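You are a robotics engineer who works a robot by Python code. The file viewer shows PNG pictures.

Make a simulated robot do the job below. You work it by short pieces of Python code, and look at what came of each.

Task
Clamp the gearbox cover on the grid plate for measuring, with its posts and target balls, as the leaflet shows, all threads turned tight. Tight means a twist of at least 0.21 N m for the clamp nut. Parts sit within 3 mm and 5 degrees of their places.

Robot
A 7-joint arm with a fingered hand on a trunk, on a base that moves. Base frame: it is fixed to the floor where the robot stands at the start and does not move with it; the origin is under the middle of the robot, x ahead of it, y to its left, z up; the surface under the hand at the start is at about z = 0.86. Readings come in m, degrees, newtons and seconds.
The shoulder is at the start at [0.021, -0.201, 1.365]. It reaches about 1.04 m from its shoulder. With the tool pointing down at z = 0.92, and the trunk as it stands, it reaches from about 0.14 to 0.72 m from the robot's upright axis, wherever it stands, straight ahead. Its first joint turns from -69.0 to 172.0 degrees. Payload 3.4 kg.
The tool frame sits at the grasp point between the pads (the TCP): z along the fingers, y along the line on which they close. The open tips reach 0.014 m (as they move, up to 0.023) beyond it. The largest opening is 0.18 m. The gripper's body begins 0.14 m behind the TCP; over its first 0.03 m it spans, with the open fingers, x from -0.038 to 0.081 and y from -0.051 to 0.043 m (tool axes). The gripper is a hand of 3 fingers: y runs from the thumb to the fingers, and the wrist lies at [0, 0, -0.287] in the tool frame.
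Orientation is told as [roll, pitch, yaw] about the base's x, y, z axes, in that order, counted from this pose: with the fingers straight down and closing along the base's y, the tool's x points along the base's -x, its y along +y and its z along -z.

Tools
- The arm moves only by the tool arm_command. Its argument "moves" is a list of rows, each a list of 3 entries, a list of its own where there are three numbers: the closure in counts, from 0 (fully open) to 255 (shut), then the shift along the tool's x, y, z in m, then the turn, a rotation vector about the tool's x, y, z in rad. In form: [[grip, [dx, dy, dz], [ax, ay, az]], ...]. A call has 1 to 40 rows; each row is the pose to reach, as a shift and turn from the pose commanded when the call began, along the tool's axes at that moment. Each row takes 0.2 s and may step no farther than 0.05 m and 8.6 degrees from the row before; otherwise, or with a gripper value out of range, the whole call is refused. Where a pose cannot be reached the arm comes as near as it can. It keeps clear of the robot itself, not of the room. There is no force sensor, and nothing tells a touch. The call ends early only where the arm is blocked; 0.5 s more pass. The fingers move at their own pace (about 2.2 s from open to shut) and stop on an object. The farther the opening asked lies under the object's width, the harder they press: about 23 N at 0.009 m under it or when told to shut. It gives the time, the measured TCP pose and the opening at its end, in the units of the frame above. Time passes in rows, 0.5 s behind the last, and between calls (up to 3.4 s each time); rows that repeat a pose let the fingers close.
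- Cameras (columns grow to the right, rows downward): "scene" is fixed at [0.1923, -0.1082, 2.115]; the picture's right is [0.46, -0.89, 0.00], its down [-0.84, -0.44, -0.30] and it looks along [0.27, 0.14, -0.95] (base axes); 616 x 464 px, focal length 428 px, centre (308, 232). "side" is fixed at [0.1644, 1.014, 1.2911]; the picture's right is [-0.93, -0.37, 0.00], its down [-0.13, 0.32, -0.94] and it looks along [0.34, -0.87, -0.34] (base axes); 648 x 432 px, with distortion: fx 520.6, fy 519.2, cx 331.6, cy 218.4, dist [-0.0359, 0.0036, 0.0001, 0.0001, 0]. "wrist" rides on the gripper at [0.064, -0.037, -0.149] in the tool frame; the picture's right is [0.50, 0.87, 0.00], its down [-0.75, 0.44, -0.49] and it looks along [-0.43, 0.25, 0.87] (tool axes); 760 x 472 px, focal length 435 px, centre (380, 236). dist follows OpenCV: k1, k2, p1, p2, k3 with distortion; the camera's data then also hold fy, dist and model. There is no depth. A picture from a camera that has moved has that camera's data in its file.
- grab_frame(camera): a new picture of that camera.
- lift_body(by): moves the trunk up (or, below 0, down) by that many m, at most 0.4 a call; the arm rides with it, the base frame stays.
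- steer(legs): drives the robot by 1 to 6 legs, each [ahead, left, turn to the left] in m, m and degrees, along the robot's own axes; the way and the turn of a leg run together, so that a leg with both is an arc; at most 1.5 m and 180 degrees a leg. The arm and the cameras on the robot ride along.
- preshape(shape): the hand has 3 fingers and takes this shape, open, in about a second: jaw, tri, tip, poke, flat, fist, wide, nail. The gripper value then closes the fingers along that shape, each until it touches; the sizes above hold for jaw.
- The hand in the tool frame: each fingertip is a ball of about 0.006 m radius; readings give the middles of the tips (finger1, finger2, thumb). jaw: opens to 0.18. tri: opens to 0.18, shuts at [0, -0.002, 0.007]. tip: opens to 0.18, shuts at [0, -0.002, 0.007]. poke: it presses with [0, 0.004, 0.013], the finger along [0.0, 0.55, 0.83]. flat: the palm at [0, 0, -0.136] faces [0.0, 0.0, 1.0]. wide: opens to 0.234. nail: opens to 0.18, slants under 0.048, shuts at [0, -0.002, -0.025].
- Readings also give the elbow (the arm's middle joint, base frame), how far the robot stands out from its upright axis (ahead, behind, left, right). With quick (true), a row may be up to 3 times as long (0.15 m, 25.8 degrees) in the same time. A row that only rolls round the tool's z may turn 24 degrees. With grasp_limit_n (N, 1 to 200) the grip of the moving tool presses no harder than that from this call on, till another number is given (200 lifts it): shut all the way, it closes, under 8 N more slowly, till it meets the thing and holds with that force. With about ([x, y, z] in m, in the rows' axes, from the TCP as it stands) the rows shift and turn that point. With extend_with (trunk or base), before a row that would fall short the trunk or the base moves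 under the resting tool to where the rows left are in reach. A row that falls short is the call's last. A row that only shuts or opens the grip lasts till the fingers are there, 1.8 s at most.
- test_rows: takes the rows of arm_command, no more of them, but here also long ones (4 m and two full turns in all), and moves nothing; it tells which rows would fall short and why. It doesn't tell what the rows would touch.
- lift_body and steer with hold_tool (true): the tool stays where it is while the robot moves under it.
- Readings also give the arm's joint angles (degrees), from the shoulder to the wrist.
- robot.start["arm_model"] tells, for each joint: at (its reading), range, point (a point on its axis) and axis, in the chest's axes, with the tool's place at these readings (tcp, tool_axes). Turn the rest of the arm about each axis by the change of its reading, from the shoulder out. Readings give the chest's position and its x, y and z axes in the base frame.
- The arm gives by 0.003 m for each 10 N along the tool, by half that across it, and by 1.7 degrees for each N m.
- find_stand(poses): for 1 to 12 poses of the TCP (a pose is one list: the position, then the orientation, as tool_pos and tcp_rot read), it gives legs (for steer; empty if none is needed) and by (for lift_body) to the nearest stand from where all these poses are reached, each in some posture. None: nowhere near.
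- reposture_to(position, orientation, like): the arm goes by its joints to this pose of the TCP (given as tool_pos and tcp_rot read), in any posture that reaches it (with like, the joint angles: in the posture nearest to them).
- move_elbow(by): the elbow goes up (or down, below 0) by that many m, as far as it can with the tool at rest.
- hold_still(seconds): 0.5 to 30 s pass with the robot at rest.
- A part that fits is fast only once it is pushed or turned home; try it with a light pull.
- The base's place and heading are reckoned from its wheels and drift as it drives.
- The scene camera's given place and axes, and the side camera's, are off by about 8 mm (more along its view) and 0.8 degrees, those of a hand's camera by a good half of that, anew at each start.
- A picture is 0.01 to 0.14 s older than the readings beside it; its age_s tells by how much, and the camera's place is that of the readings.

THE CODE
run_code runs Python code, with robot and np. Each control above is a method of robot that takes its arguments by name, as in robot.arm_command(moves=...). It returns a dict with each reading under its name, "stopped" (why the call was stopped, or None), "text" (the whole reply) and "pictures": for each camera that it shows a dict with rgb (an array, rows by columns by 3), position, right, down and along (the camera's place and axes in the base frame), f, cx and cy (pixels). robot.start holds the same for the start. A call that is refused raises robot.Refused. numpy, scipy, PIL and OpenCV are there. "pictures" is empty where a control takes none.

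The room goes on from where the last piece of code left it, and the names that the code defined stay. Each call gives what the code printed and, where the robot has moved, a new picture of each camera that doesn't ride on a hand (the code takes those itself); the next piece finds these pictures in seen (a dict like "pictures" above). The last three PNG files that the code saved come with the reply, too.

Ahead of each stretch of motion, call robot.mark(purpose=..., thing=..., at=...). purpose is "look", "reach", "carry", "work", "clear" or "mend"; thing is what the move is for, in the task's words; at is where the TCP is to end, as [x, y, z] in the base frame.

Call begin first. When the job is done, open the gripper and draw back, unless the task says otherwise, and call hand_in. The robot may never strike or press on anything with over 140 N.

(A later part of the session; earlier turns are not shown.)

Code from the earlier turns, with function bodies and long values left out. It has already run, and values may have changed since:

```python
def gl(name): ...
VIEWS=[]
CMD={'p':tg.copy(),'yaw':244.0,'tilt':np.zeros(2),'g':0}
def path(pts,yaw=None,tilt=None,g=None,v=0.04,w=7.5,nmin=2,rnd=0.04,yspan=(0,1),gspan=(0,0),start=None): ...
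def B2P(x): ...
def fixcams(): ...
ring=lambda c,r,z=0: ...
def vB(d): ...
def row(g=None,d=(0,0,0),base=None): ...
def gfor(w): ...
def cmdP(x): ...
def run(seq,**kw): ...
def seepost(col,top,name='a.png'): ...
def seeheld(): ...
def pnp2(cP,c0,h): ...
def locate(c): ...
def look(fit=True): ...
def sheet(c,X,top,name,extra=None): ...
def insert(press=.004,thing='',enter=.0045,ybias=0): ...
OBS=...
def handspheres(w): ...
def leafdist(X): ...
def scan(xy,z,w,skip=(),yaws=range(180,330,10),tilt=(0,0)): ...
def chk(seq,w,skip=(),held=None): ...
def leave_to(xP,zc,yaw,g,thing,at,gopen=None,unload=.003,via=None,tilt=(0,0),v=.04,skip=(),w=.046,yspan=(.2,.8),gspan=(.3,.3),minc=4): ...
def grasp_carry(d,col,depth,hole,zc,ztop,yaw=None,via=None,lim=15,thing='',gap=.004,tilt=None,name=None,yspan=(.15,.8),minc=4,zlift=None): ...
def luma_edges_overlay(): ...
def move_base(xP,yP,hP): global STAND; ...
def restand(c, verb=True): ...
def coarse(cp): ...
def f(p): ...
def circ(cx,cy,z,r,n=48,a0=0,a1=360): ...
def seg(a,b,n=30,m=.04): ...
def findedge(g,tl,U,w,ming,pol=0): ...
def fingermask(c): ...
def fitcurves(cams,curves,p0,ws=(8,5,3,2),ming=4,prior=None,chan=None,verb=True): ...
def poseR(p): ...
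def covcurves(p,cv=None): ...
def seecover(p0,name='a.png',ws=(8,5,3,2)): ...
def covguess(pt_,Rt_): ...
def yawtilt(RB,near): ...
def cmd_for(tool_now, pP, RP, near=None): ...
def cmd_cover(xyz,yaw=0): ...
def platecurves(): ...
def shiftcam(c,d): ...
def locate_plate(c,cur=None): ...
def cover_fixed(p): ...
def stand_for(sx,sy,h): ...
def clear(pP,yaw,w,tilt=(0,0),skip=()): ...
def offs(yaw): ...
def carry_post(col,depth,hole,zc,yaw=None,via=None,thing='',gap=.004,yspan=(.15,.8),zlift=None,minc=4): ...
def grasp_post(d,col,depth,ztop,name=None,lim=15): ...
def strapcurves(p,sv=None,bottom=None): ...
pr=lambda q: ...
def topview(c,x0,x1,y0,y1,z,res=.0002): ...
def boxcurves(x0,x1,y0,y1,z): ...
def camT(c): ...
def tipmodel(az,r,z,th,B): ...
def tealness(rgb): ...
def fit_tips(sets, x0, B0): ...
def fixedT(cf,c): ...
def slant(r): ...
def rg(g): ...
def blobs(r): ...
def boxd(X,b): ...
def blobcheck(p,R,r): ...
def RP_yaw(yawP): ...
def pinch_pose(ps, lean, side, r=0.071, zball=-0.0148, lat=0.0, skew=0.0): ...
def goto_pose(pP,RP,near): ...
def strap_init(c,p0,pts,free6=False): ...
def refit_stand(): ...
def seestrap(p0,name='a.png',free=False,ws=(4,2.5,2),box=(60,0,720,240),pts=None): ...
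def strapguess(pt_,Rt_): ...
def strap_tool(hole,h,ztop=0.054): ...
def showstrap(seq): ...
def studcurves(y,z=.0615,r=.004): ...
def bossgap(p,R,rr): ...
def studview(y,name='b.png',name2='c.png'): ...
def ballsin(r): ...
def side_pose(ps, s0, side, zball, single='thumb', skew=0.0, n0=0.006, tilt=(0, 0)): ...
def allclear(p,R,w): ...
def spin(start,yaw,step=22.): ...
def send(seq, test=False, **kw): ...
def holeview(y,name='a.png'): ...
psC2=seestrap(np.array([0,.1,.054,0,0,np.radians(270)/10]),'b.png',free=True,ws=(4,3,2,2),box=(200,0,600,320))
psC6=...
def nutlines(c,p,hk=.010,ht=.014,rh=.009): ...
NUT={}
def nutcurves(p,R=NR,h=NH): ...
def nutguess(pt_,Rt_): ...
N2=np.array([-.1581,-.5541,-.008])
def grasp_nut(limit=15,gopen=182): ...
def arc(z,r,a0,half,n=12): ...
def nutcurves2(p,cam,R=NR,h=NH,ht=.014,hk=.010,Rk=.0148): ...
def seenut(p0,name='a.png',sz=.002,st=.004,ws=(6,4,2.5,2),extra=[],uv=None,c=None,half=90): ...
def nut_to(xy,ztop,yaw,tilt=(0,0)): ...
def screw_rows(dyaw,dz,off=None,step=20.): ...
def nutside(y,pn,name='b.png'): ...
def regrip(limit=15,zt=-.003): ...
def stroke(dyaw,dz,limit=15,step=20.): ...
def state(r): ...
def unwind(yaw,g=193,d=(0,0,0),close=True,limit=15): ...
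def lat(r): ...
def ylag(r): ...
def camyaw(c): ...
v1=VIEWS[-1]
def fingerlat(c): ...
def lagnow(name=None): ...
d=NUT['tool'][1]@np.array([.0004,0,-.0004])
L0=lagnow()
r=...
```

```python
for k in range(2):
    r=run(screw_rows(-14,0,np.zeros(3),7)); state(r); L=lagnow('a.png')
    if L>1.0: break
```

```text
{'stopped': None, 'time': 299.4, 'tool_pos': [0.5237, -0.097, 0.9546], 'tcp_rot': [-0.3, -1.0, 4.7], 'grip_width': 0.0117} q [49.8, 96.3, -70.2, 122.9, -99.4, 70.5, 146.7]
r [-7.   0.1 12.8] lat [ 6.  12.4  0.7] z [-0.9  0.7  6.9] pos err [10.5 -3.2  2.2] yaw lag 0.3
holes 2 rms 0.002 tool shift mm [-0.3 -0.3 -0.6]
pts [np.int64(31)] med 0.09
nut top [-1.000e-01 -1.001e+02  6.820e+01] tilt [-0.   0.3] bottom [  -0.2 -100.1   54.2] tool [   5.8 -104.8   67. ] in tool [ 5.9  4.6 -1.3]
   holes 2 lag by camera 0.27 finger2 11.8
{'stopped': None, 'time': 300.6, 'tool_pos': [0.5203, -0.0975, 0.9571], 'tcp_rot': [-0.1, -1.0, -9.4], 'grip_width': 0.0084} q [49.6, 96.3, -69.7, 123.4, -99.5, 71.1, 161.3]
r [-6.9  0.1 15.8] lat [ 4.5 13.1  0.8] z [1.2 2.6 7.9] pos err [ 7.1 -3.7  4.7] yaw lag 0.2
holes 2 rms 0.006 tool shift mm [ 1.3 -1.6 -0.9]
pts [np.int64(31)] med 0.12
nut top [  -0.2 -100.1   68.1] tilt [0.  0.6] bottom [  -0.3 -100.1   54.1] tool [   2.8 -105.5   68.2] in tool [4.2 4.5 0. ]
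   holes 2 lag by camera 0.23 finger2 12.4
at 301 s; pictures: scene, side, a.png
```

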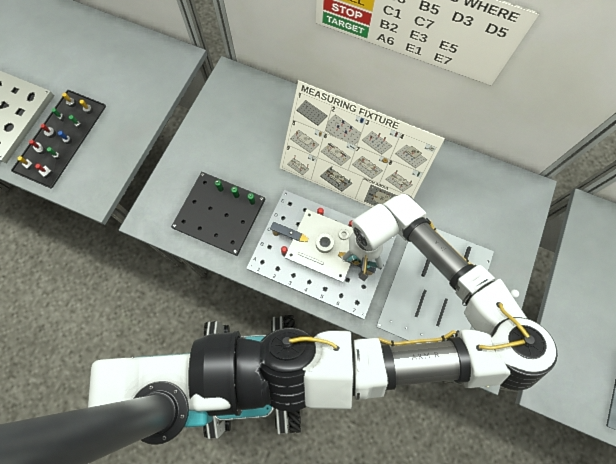

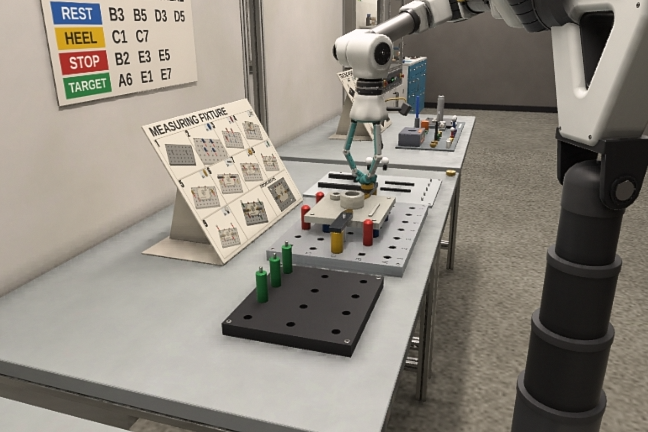

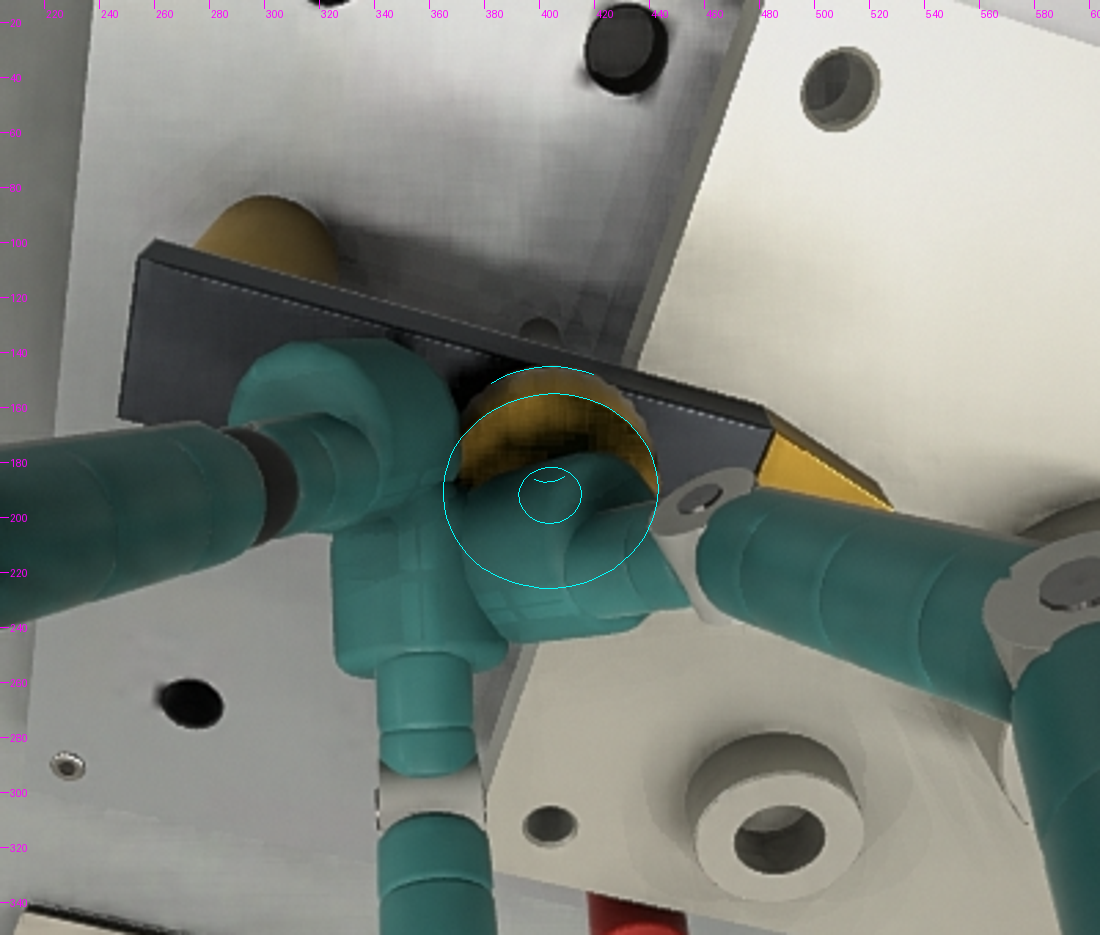

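```python
robot.mark(purpose='mend',thing='clamp nut',at=[float(x) for x in CMD['p']])
up=CMD['p']+vB([.002,-.002,.013]); y0=CMD['yaw']; t0=CMD['tilt']
r=run([row(255,(.002,-.002,.005)),(255,up,y0,t0),(225,up,y0,t0),(188,up,y0,t0),(188,up,y0,t0)],grasp_limit_n=10); state(r)
up2=CMD['p']+vB([-.002,.0012,-.006])
s=spin((188,up,y0,t0),y0+130,22); n=len(s); s=[(g,up+(up2-up)*(i+1)/n,y,t) for i,(g,p,y,t) in enumerate(s)]
r=run(s); state(r)
pn=seenut(np.r_[0,-.1,.068,0,0],extra=strapcurves(psC6),half=200,ws=(8,6,4,2.5,2)); print('lag',(camyaw(VIEWS[-1])-CMD['yaw']+180)%360-180); nutside(-.1,pn)
```

```text
{'stopped': None, 'time': 302.6, 'tool_pos': [0.5208, -0.0943, 0.9664], 'tcp_rot': [0.3, 0.0, -9.5], 'grip_width': 0.046} q [50.0, 96.7, -69.0, 122.7, -97.1, 71.5, 159.6]
r [30.6 30.7 29.3] lat [ 0.1  0.2 -0.3] z [6.7 7.1 7.6] pos err [5.4 1.3 1. ] yaw lag 0.1
{'stopped': None, 'time': 304.6, 'tool_pos': [0.5173, -0.0946, 0.9591], 'tcp_rot': [0.0, -0.1, 120.8], 'grip_width': 0.046} q [47.7, 96.6, -67.9, 122.9, -97.7, 70.6, 29.9]
r [30.6 30.7 29.3] lat [ 0.1  0.2 -0.3] z [6.7 7.1 7.6] pos err [ 4.  -0.  -0.3] yaw lag 0.4
holes 6 rms 0.084 tool shift mm [ 0.1 -0.6  0.4]
pts [np.int64(91)] med 0.11
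nut top [   0.2 -100.    68.2] tilt [-0.3  0.1] bottom [   0.2 -100.1   54.2] tool [ -0.8 -99.   71.1] in tool [ 1.3 -0.5  2.9]
lag 0.46132379922318023
at 305 s; pictures: scene, side, a.png, b.png
```

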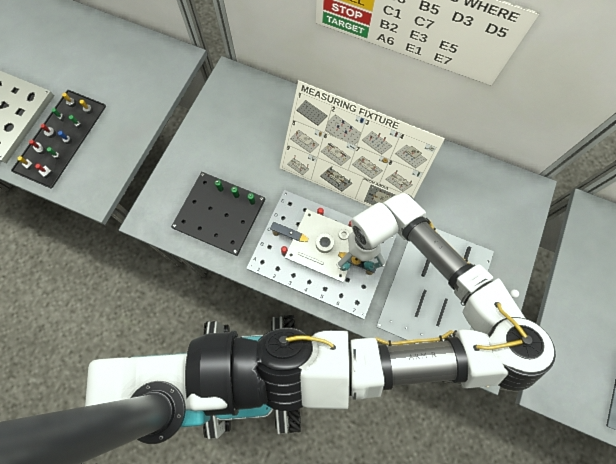

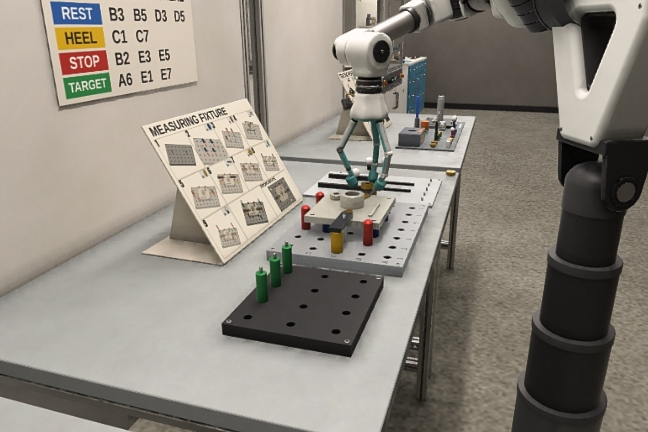

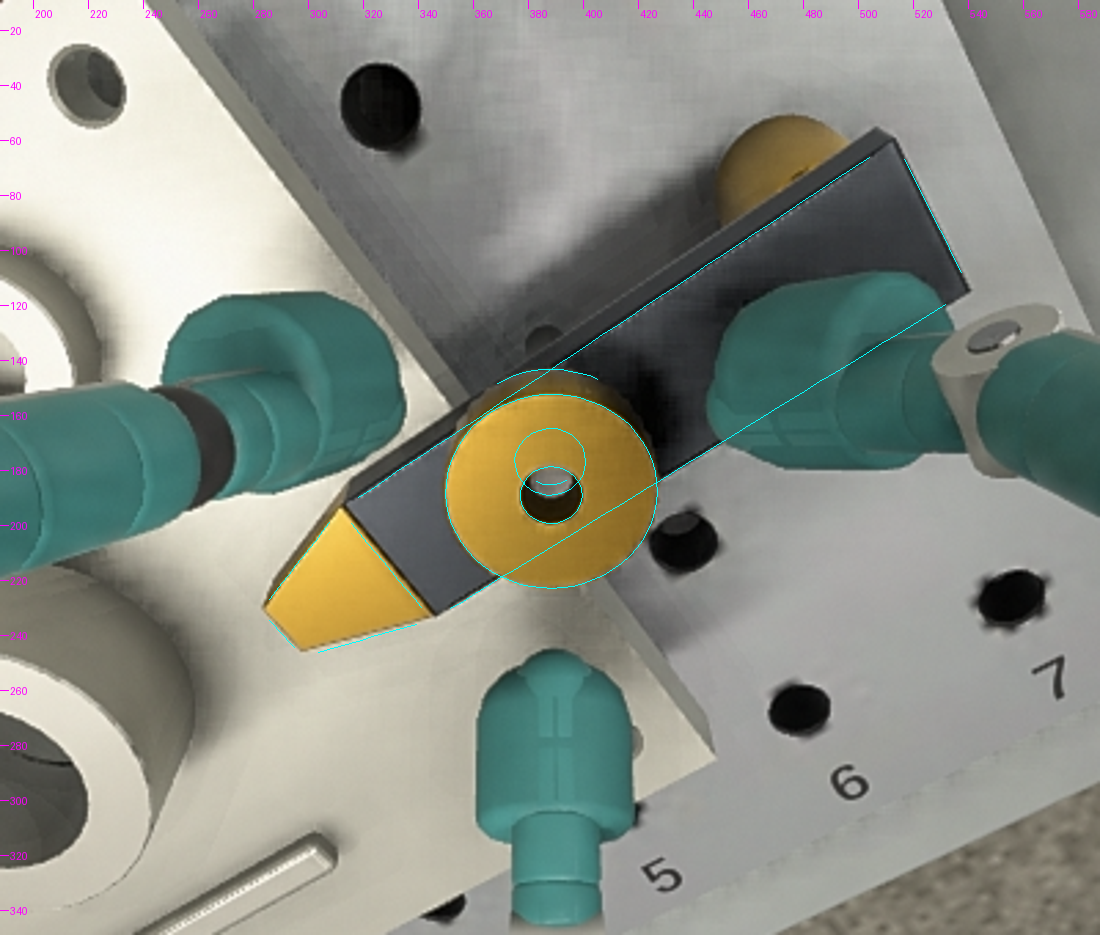

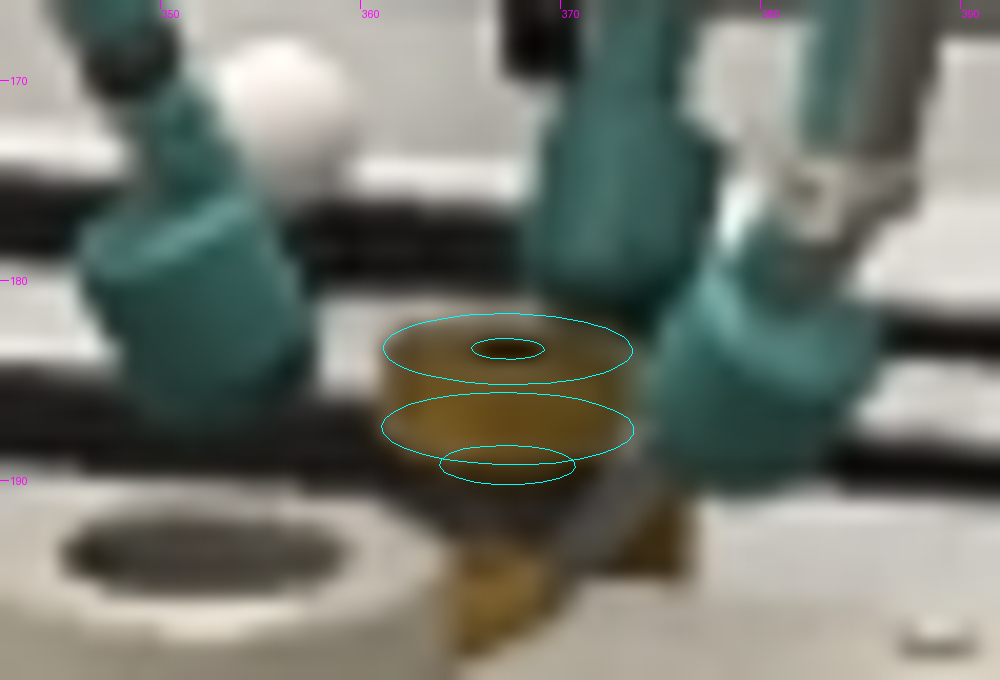

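```python
robot.mark(purpose='work',thing='clamp nut',at=[float(x) for x in CMD['p']-[0,0,.007]])
d=NUT['tool'][1]@np.array([.0002,-.0002,NUT['t'][2]+.0046]); y1=CMD['yaw']-6; p1=CMD['p']+vB(d); t0=CMD['tilt']
r=run([(188,(CMD['p']+p1)/2,y1+3,t0),(188,p1,y1,t0),(215,p1,y1,t0),(255,p1,y1,t0),(255,p1,y1,t0)],grasp_limit_n=13); state(r); L0=lagnow()
for k in range(2):
    r=run(screw_rows(-9,0,np.zeros(3),5)); state(r); L=lagnow('a.png')
    if L-L0>.6 or abs(fingerlat(VIEWS[-1]))>4: break
```

```text
{'stopped': None, 'time': 306.9, 'tool_pos': [0.5167, -0.0932, 0.952], 'tcp_rot': [-0.3, -0.3, 114.6], 'grip_width': 0.0291} q [47.1, 96.4, -68.4, 122.7, -98.5, 69.4, 36.2]
r [18.6 17.  18.3] lat [ 0.1 -0.5  0.3] z [5.4 6.4 6. ] pos err [3.2 1.5 0.1] yaw lag 0.2
holes 3 rms 0.028 tool shift mm [ 0.4  0.2 -0.5]
pts [np.int64(71)] med 0.09
nut top [   0.2 -100.2   68.4] tilt [-0.2 -0.1] bottom [   0.3 -100.3   54.4] tool [ -0.3 -98.9  64.3] in tool [ 1.4 -0.1 -4.1]
   holes 3 lag by camera 0.35 finger2 -0.4
{'stopped': None, 'time': 308.0, 'tool_pos': [0.5164, -0.0929, 0.9518], 'tcp_rot': [-0.2, -0.1, 105.9], 'grip_width': 0.0291} q [46.9, 96.2, -68.2, 122.7, -98.6, 69.7, 45.3]
r [17.6 17.5 18.3] lat [-2.7 -1.5  0.3] z [6.4 6.  6. ] pos err [ 2.9  1.8 -0.1] yaw lag 0.5
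holes 2 rms 0.007 tool shift mm [ 0.7 -0.9  0.2]
pts [np.int64(74)] med 0.11
nut top [  -0.1 -100.    67.9] tilt [0.4 0.3] bottom [ -0.2 -99.9  53.9] tool [ -0.6 -98.7  64.2] in tool [ 1.4 -0.3 -3.7]
   holes 2 lag by camera 0.49 finger2 -2.0
{'stopped': None, 'time': 309.1, 'tool_pos': [0.5169, -0.093, 0.952], 'tcp_rot': [-0.3, -0.2, 97.1], 'grip_width': 0.0291} q [46.8, 96.4, -68.0, 122.8, -98.6, 69.6, 54.0]
r [17.6 17.8 17.6] lat [-2.7  0.6 -0.2] z [6.4 5.5 5.8] pos err [3.4 1.7 0.1] yaw lag 0.7
holes 4 rms 0.067 tool shift mm [ 1.2 -0.1  0.4]
pts [np.int64(74)] med 0.1
nut top [-1.000e-01 -1.001e+02  6.820e+01] tilt [0.2 0. ] bottom [  -0.1 -100.    54.2] tool [ -0.1 -98.8  64.4] in tool [ 1.3 -0.  -3.8]
   holes 4 lag by camera 0.67 finger2 1.2
at 309 s; pictures: scene, side, a.png
```

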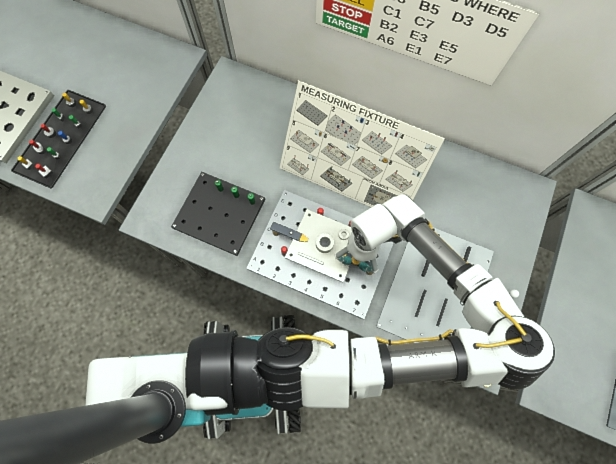

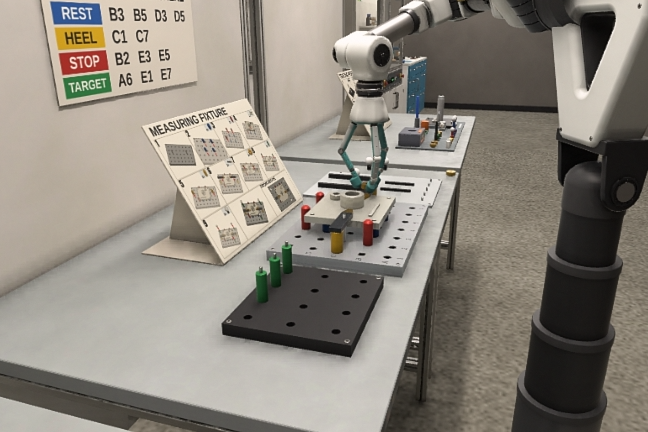

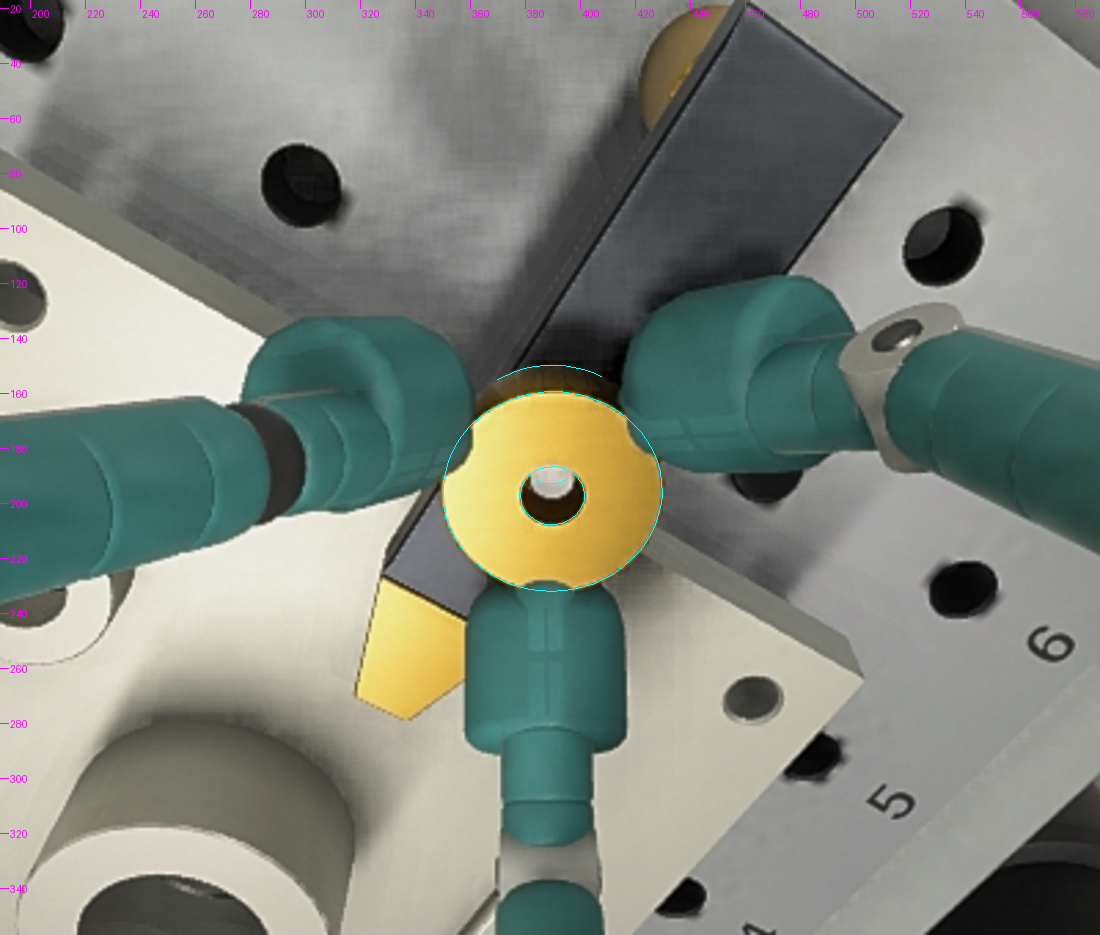

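```python
r=run([row(255),row(255)]+screw_rows(-7,0,np.zeros(3),4),grasp_limit_n=20); state(r); L=lagnow('a.png')
```

```text
{'stopped': None, 'time': 310.6, 'tool_pos': [0.5184, -0.0953, 0.9518], 'tcp_rot': [-0.3, -0.4, 90.3], 'grip_width': 0.0293} q [46.6, 96.4, -67.9, 122.7, -98.6, 69.4, 60.7]
r [17.6 16.7 17.4] lat [-2.7 -1.9 -0.6] z [6.4 6.1 4.4] pos err [ 4.9 -0.6 -0.1] yaw lag 0.9
holes 4 rms 0.182 tool shift mm [ 0.7  2.4 -0. ]
pts [np.int64(66)] med 0.14
nut top [  -0.1 -100.    67.8] tilt [ 0.3 -0.2] bottom [  -0.  -100.    53.8] tool [  1.3 -99.1  64.2] in tool [ 1.   1.3 -3.6]
   holes 4 lag by camera 0.91 finger2 -1.4
at 311 s; pictures: scene, side, a.png
```

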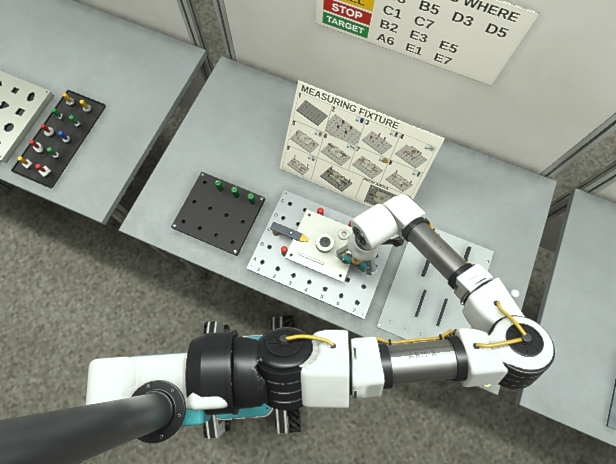

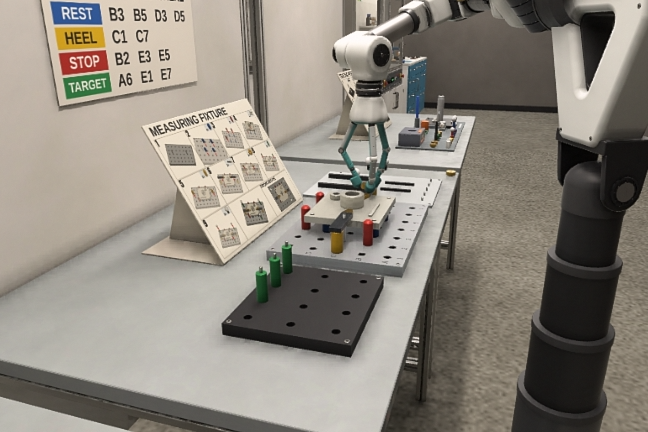

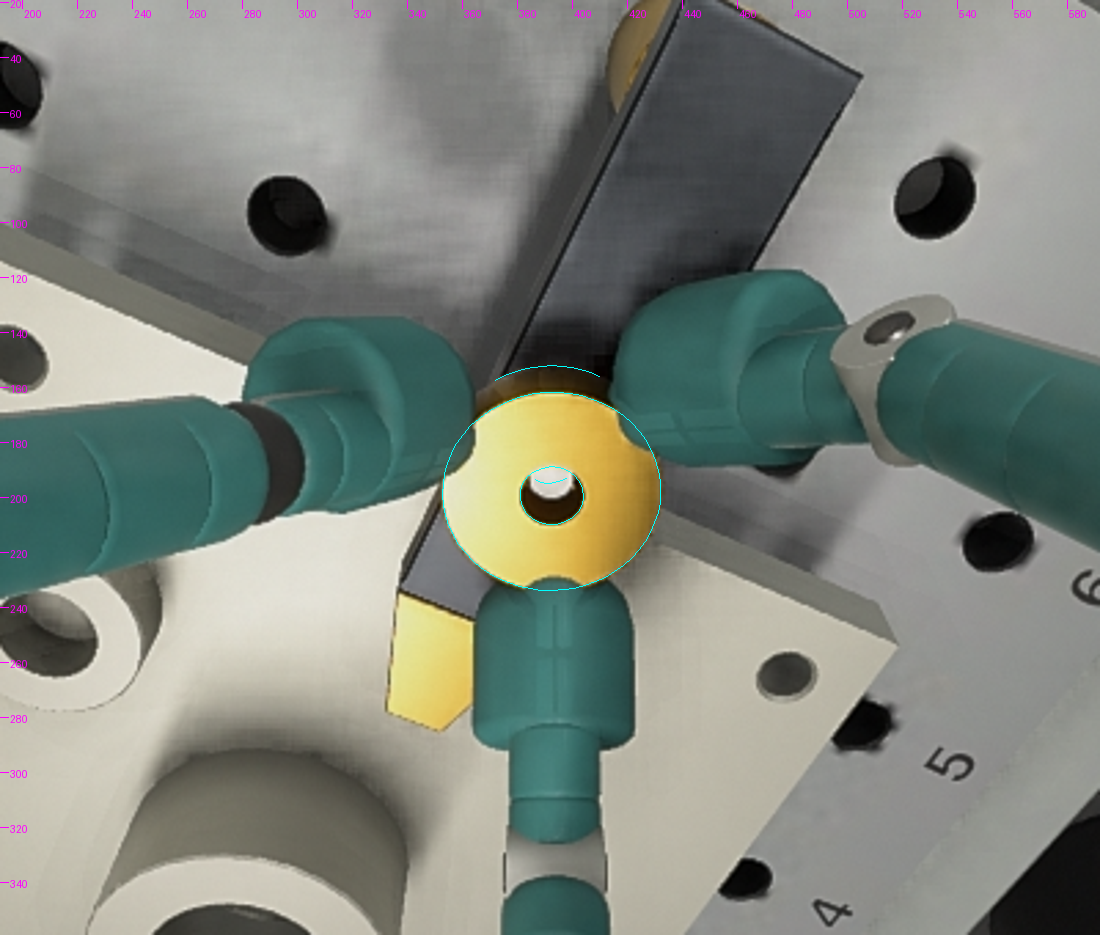

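```python
robot.mark(purpose='clear',thing='clamp nut',at=[float(x) for x in CMD['p']+[0,0,.03]])
r=run([row(225),row(188),row(188)]); state(r); L2=lagnow('a.png'); print('twist held, N m:',round((L-L2)/1.7,2))
```

```text
{'stopped': None, 'time': 312.2, 'tool_pos': [0.5181, -0.0943, 0.9542], 'tcp_rot': [-0.3, -0.3, 89.7], 'grip_width': 0.0479} q [46.7, 96.5, -67.9, 122.7, -98.5, 69.5, 61.2]
r [30.1 28.6 30.2] lat [ 0.1 -0.6 -0.1] z [6.7 7.1 7.2] pos err [4.6 0.4 2.3] yaw lag 0.3
holes 5 rms 0.05 tool shift mm [ 0.4 -0.5 -0.4]
pts [np.int64(94)] med 0.1
nut top [  -0.2 -100.    68.1] tilt [0.3 0.2] bottom [  -0.2 -100.    54.1] tool [ -0.1 -99.7  64.9] in tool [ 0.3  0.  -3.2]
   holes 5 lag by camera 0.28 finger2 -0.2
twist held, N m: 0.37
at 312 s; pictures: scene, side, a.png
```

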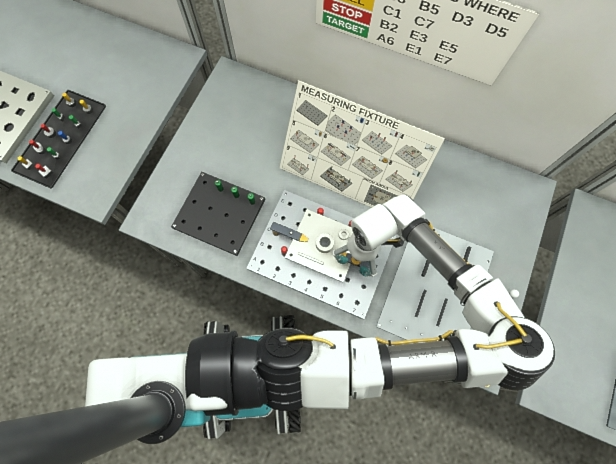

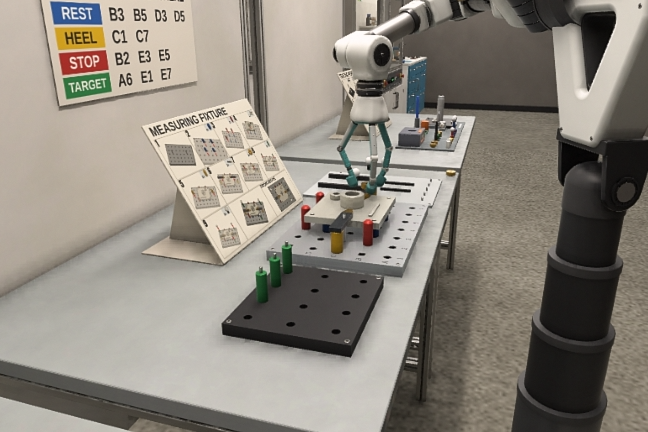

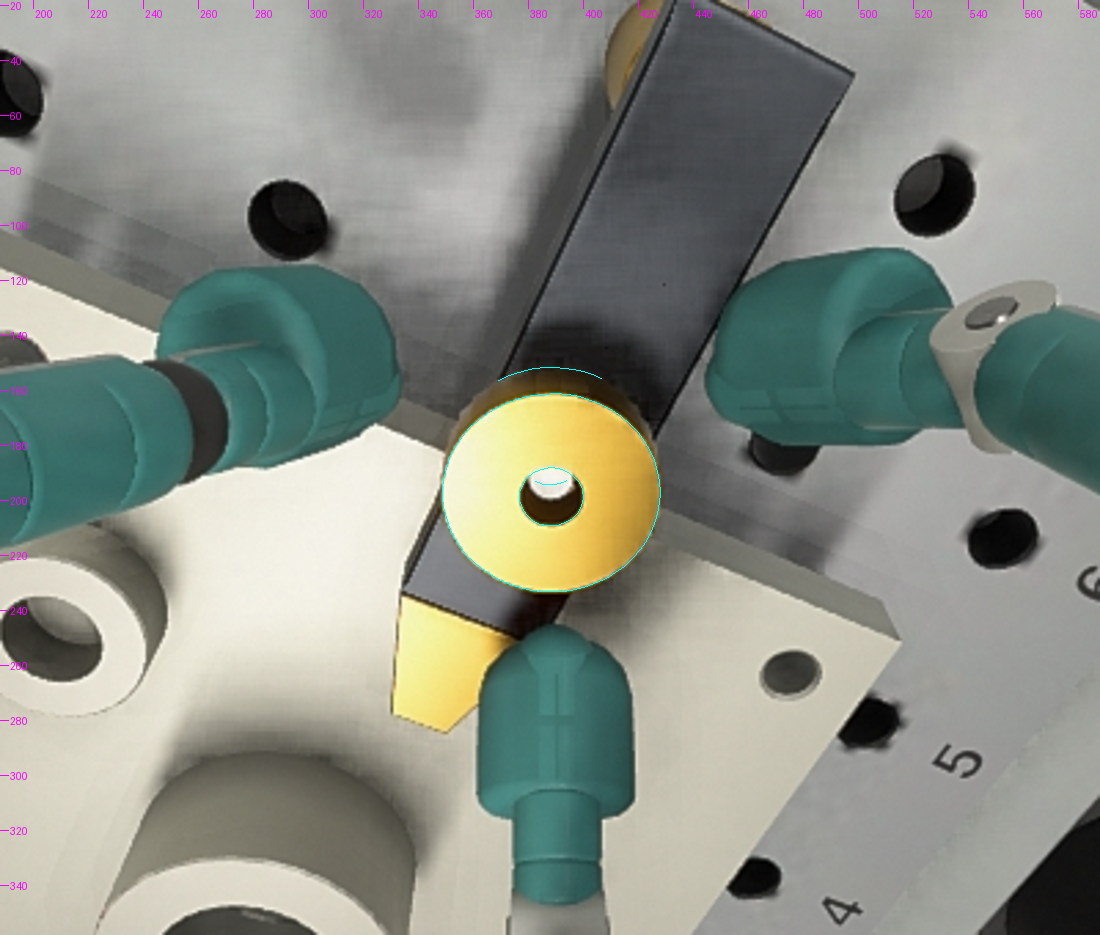

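```python
OBS['nutC6']=(0,-.1,.015,.068); OBS.pop('nut1',None); OBS.pop('stud6',None)
y_=205; pb=cmdP(N2+[-.002,0,.022]+offs(y_)); cur=B2P(CMD['p'])
seq=path([cmdP([cur[0],cur[1]-.002,.098]),cmdP([-.05,-.25,.09]),cmdP([N2[0]+.008,N2[1]+.03,.06]),pb],yaw=y_,tilt=(0,0),g=182,v=.045,yspan=(.12,.92),rnd=.04)
print(chk(seq,.05,skip=('nut2',)),send(seq,test=True)); print([(B2P(s[1])*1e3).round(0) for s in seq[:5]])
robot.mark(purpose='reach',thing='clamp nut',at=[float(x) for x in cmdP(N2+[0,0,-.003])])
r=run(seq); pn=seenut(np.r_[N2,0,0],sz=.002,ws=(10,6,4,2.5,2))
```

```text
('nutC6', 5.1, 1) every row is in reach
[array([ -5., -99.,  66.]), array([ -6., -99.,  74.]), array([  -8., -102.,   87.]), array([ -13., -118.,   95.]), array([ -20., -140.,   96.])]
{'stopped': None, 'time': 318.1, 'tool_pos': [0.3986, -0.5578, 0.902], 'tcp_rot': [-0.2, 0.3, -154.7], 'grip_width': 0.0507} q [76.8, 135.1, -118.9, 83.4, -73.2, 53.6, -142.8]
no holes
pts [np.int64(98)] med 0.1
nut top [-157.2 -555.4   -7.6] tilt [-0.4  0.3] bottom [-157.3 -555.5  -21.6] tool [-159.9 -551.2   14.5] in tool [ 1.   5.  22.1]
at 318 s; pictures: scene, side, a.png
```

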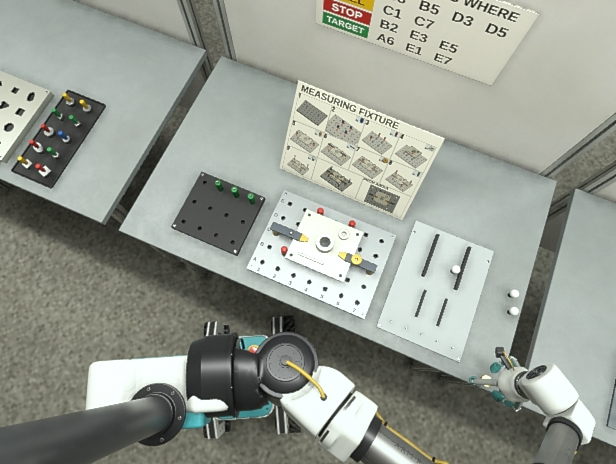

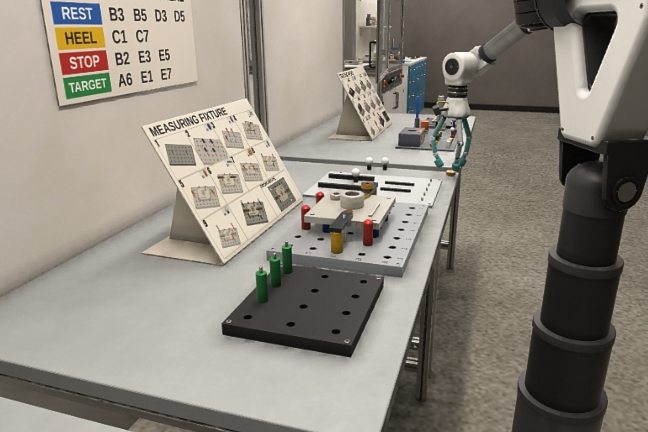

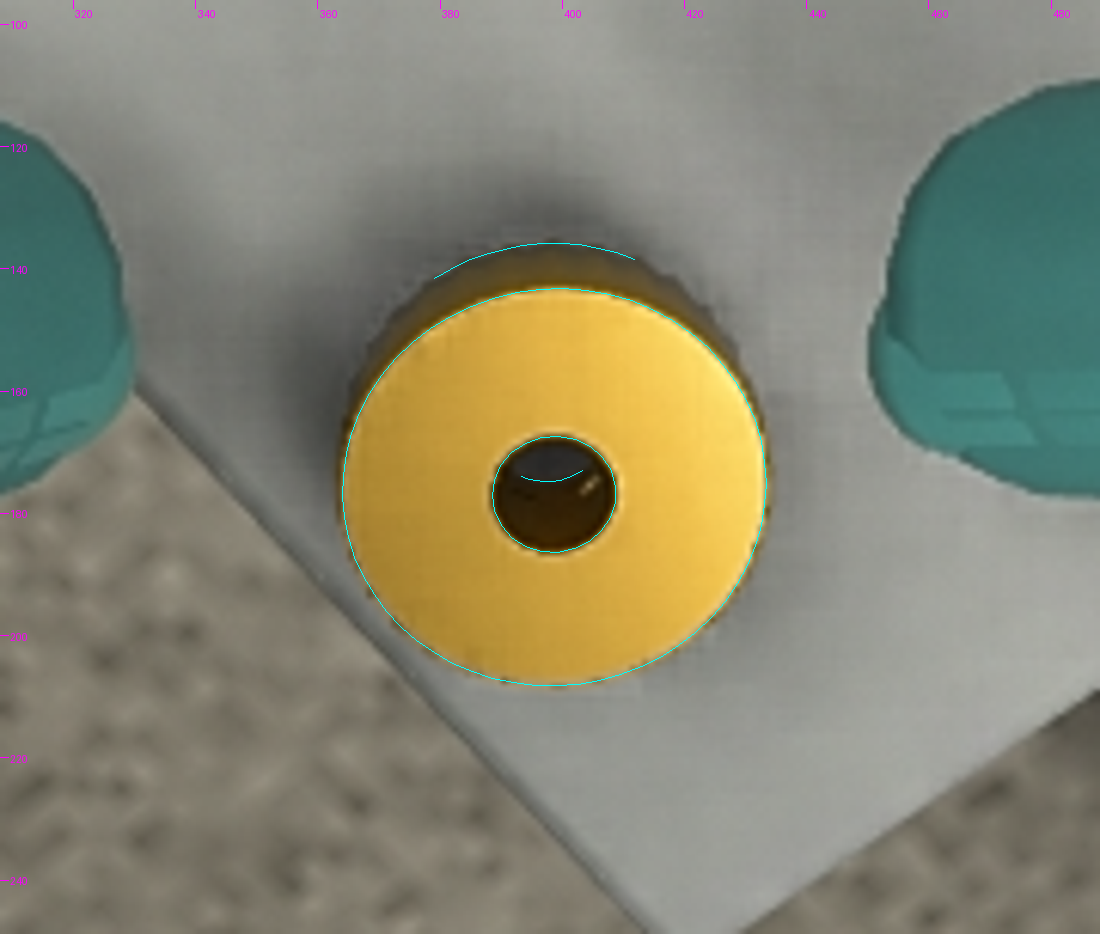

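```python
def grasp_nut(limit=12,gopen=182):
    pt_,Rt_=NUT['tool']; d=Rt_@(NUT['t']-np.array([.0007,0,-.0032]))
    r=run([row(gopen,d*[.7,.7,.25]),row(gopen,d*[.9,.9,.6]),row(gopen,d*[.9,.9,.88]),row(gopen,d*[.9,.9,1])]); print(r['fingertips'])
    p=seenut(NUT['p'],None,sz=.002)
    if np.hypot(*(NUT['t'][:2]-[.0007,0]))<.003 and -.005<NUT['t'][2]<-.0015:
        r=run([row(255),row(255),row(255)],grasp_limit_n=limit); state(r)
        return True
if grasp_nut():
    robot.mark(purpose='carry',thing='clamp nut',at=[float(x) for x in cmdP([0,.1,.07])])
    r=run([row(255,(0,0,.004)),row(255,(.001,.001,.013)),row(255,(.003,.004,.026))]); state(r)
    pn=seenut(nutguess)
    y_=345; pb=nut_to(gl('C2'),.082,y_); cur=B2P(CMD['p'])
    seq=path([cmdP([cur[0]+.012,cur[1]+.04,.075]),cmdP([-.05,-.15,.115]),pb+vB([-.004,-.03,.03]),pb+[0,0,.012],pb],yaw=y_,tilt=(0,0),v=.042,yspan=(.03,.9),rnd=.04)
    print(chk(seq,.026,skip=('nut2',),held=(.015,.011)),send(seq,test=True))
```

```text
{'stopped': None, 'time': 319.4, 'tool_pos': [0.4031, -0.5627, 0.8772], 'tcp_rot': [-0.2, 0.4, -154.8], 'grip_width': 0.0507} q [79.7, 133.0, -122.7, 80.4, -72.9, 51.8, -143.8]
[[0.0275, 0.0156, 0.0082], [-0.0282, 0.0158, 0.0074], [0.0006, -0.0319, 0.0069]]
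no holes
pts [np.int64(98)] med 0.11
nut top [-156.8 -555.    -8.5] tilt [-0.1 -0.1] bottom [-156.8 -555.   -22.5] tool [-155.8 -555.7  -11.2] in tool [-0.7 -1.1 -2.7]
{'stopped': None, 'time': 321.3, 'tool_pos': [0.4032, -0.5622, 0.8769], 'tcp_rot': [-0.2, 0.3, -154.8], 'grip_width': 0.0256} q [79.6, 132.9, -122.8, 80.5, -72.9, 51.8, -143.7]
r [15.9 20.  17.9] lat [ 0.7 -1.1  0.2] z [6.9 6.9 5.8] pos err [6.2 1.2 0.2] yaw lag 0.2
{'stopped': None, 'time': 322.5, 'tool_pos': [0.4042, -0.5593, 0.9021], 'tcp_rot': [-0.2, 0.2, -154.7], 'grip_width': 0.0258} q [76.4, 134.2, -118.8, 82.9, -72.5, 53.4, -142.8]
r [15.9 19.6 18.2] lat [ 0.7 -0.6  0. ] z [6.9 6.1 6.8] pos err [ 4.6 -0.1 -0.6] yaw lag 0.3
no holes
pts [np.int64(74)] med 0.18
nut top [-157.1 -552.8   18.6] tilt [ 0.6 -0.1] bottom [-157.1 -552.6    4.6] tool [-155.3 -551.6   14.7] in tool [-2.1  0.4 -4. ]
('held/stud2', 6.0, 25) every row is in reach
at 323 s; pictures: scene, side, a.png
```

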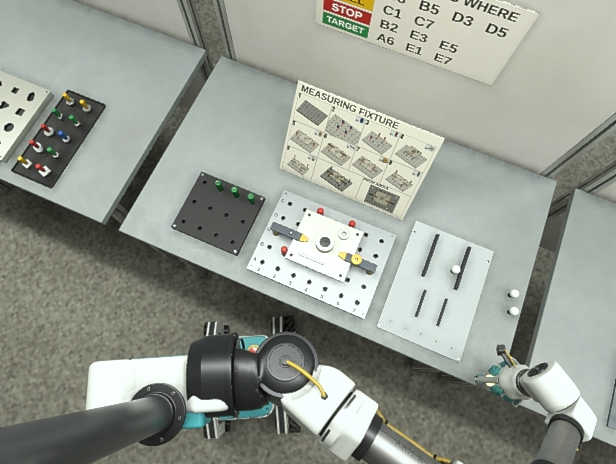

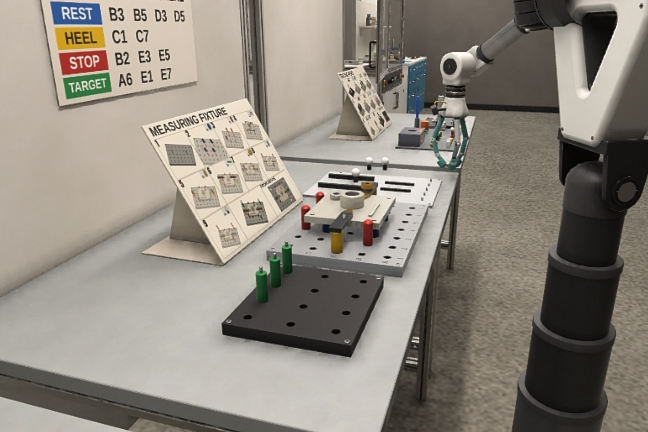

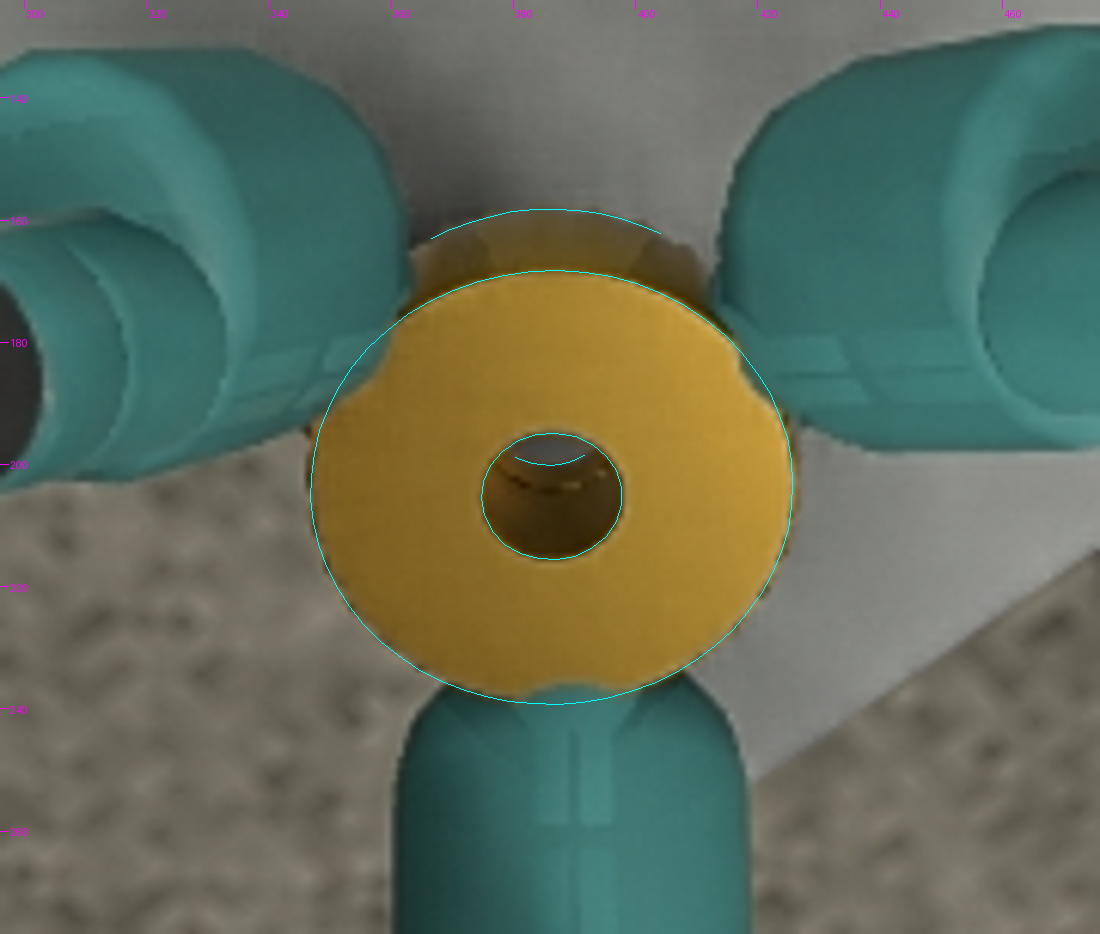

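```python
r=run(seq); state(r); OBS.pop('nut2',None)
pn=seenut(nutguess,extra=studcurves(.1)+strapcurves(psC2),half=200)
```

```text
{'stopped': None, 'time': 329.1, 'tool_pos': [0.4988, 0.1055, 0.9682], 'tcp_rot': [0.3, -0.2, -14.7], 'grip_width': 0.0253} q [66.7, 63.2, -77.3, 119.1, -103.6, 87.5, -168.2]
r [15.9 19.6 18.2] lat [ 0.7 -0.6  0. ] z [6.9 6.1 6.8] pos err [ 2.8 -0.   2.1] yaw lag 0.3
holes 3 rms 0.057 tool shift mm [ 0.6 -0.3  0.2]
pts [np.int64(77)] med 0.15
nut top [  0.4 100.3  84.6] tilt [ 0.2 -0.6] bottom [  0.5 100.3  70.6] tool [ -1.2 100.7  80.4] in tool [-1.6  0.1 -4.1]
at 329 s; pictures: scene, side, a.png
```

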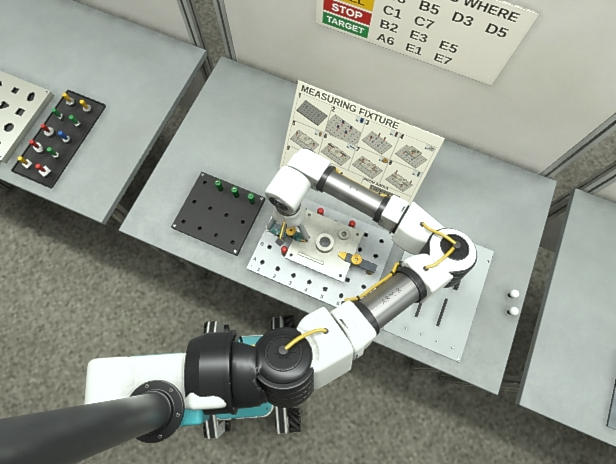

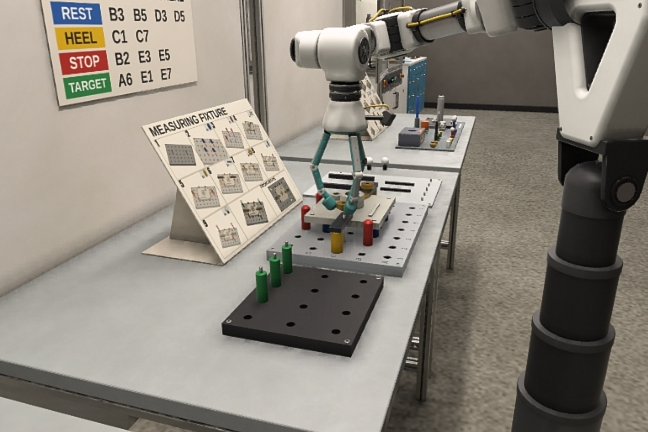

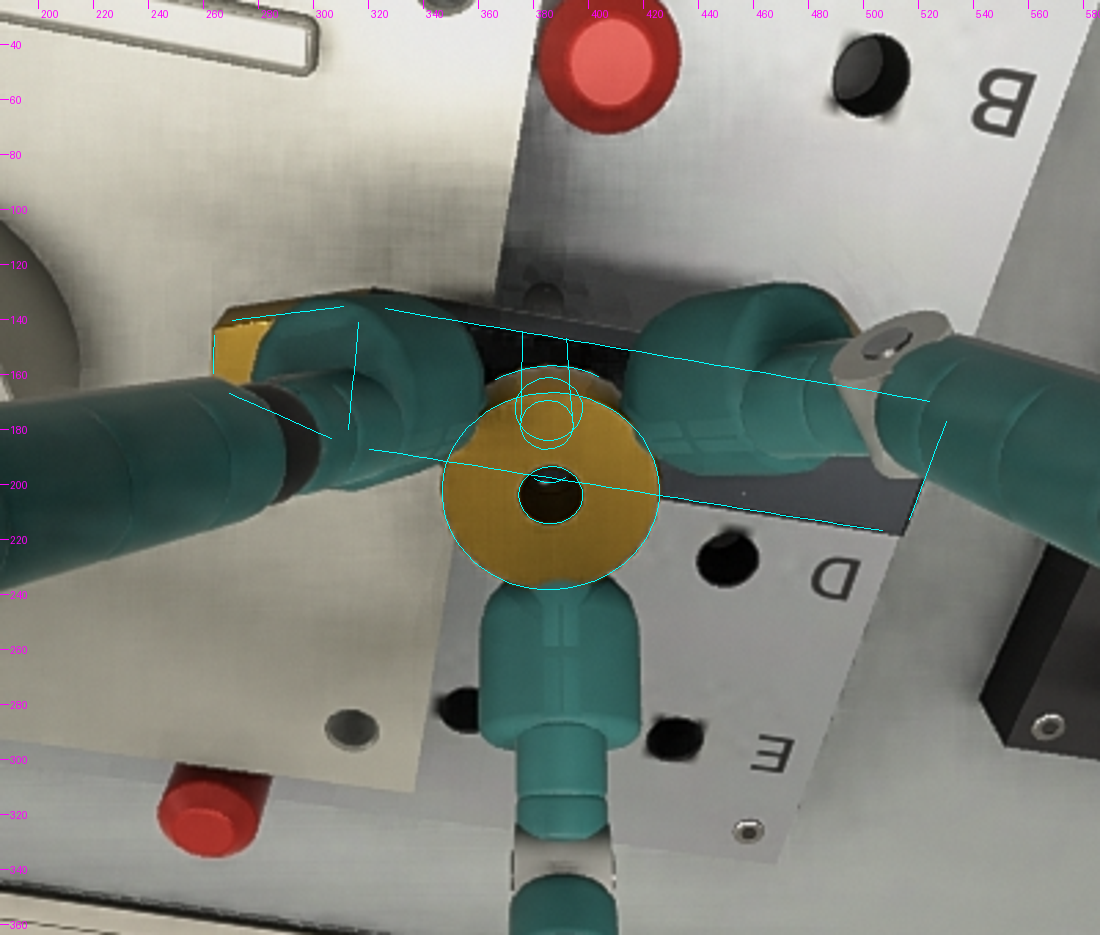

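```python
robot.mark(purpose='carry',thing='clamp nut',at=[float(x) for x in cmdP([0,.1,.069])])
r=run([row(255,(-.0002,0,-.003)),row(255,(-.0002,0,-.0068))]); state(r)
pn=seenut(nutguess,None)
e=NUT['bot'][:2]-[0,.1]
if np.hypot(*e)<.0012:
    dz=.0587-NUT['bot'][2]; cx,cy=-e*.35
    r=run([row(255,(cx,cy,dz*.3)),row(255,(cx,cy,dz*.7)),row(255,(cx,cy,dz))]); state(r)
    pn=seenut(nutguess,extra=[circ(0,.1,.062,.003,24)],half=60)
```

```text
{'stopped': None, 'time': 329.9, 'tool_pos': [0.4979, 0.105, 0.9619], 'tcp_rot': [0.3, -0.2, -14.7], 'grip_width': 0.0253} q [66.1, 63.1, -77.6, 118.7, -104.2, 86.9, -168.4]
r [15.9 19.6 18.2] lat [ 0.7 -0.6  0. ] z [6.9 6.1 6.8] pos err [ 2.1 -0.5  2.6] yaw lag 0.3
holes 3 rms 0.032 tool shift mm [ 0.6  0.3 -0. ]
pts [np.int64(71)] med 0.13
nut top [ 0.7 99.7 78. ] tilt [-0.4 -0.4] bottom [ 0.8 99.6 64. ] tool [ -0.9 100.3  73.7] in tool [-1.6 -0.  -4.3]
{'stopped': None, 'time': 331.1, 'tool_pos': [0.498, 0.1054, 0.956], 'tcp_rot': [0.3, -0.2, -14.7], 'grip_width': 0.0258} q [65.6, 62.9, -77.9, 118.5, -104.8, 86.4, -168.3]
r [15.4 18.8 18.2] lat [0.  0.3 0. ] z [7.4 5.6 6.8] pos err [ 2.5 -0.2  2.1] yaw lag 0.3
holes 3 rms 0.02 tool shift mm [ 1.6 -0.6  0.8]
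pts [np.int64(77)] med 0.17
nut top [-1.000e-01  1.001e+02  7.380e+01] tilt [-0.8  0.8] bottom [-0.3 99.9 59.8] tool [ -1.9 101.   68.6] in tool [-2.  -0.2 -5.2]
at 331 s; pictures: scene, side, a.png
```

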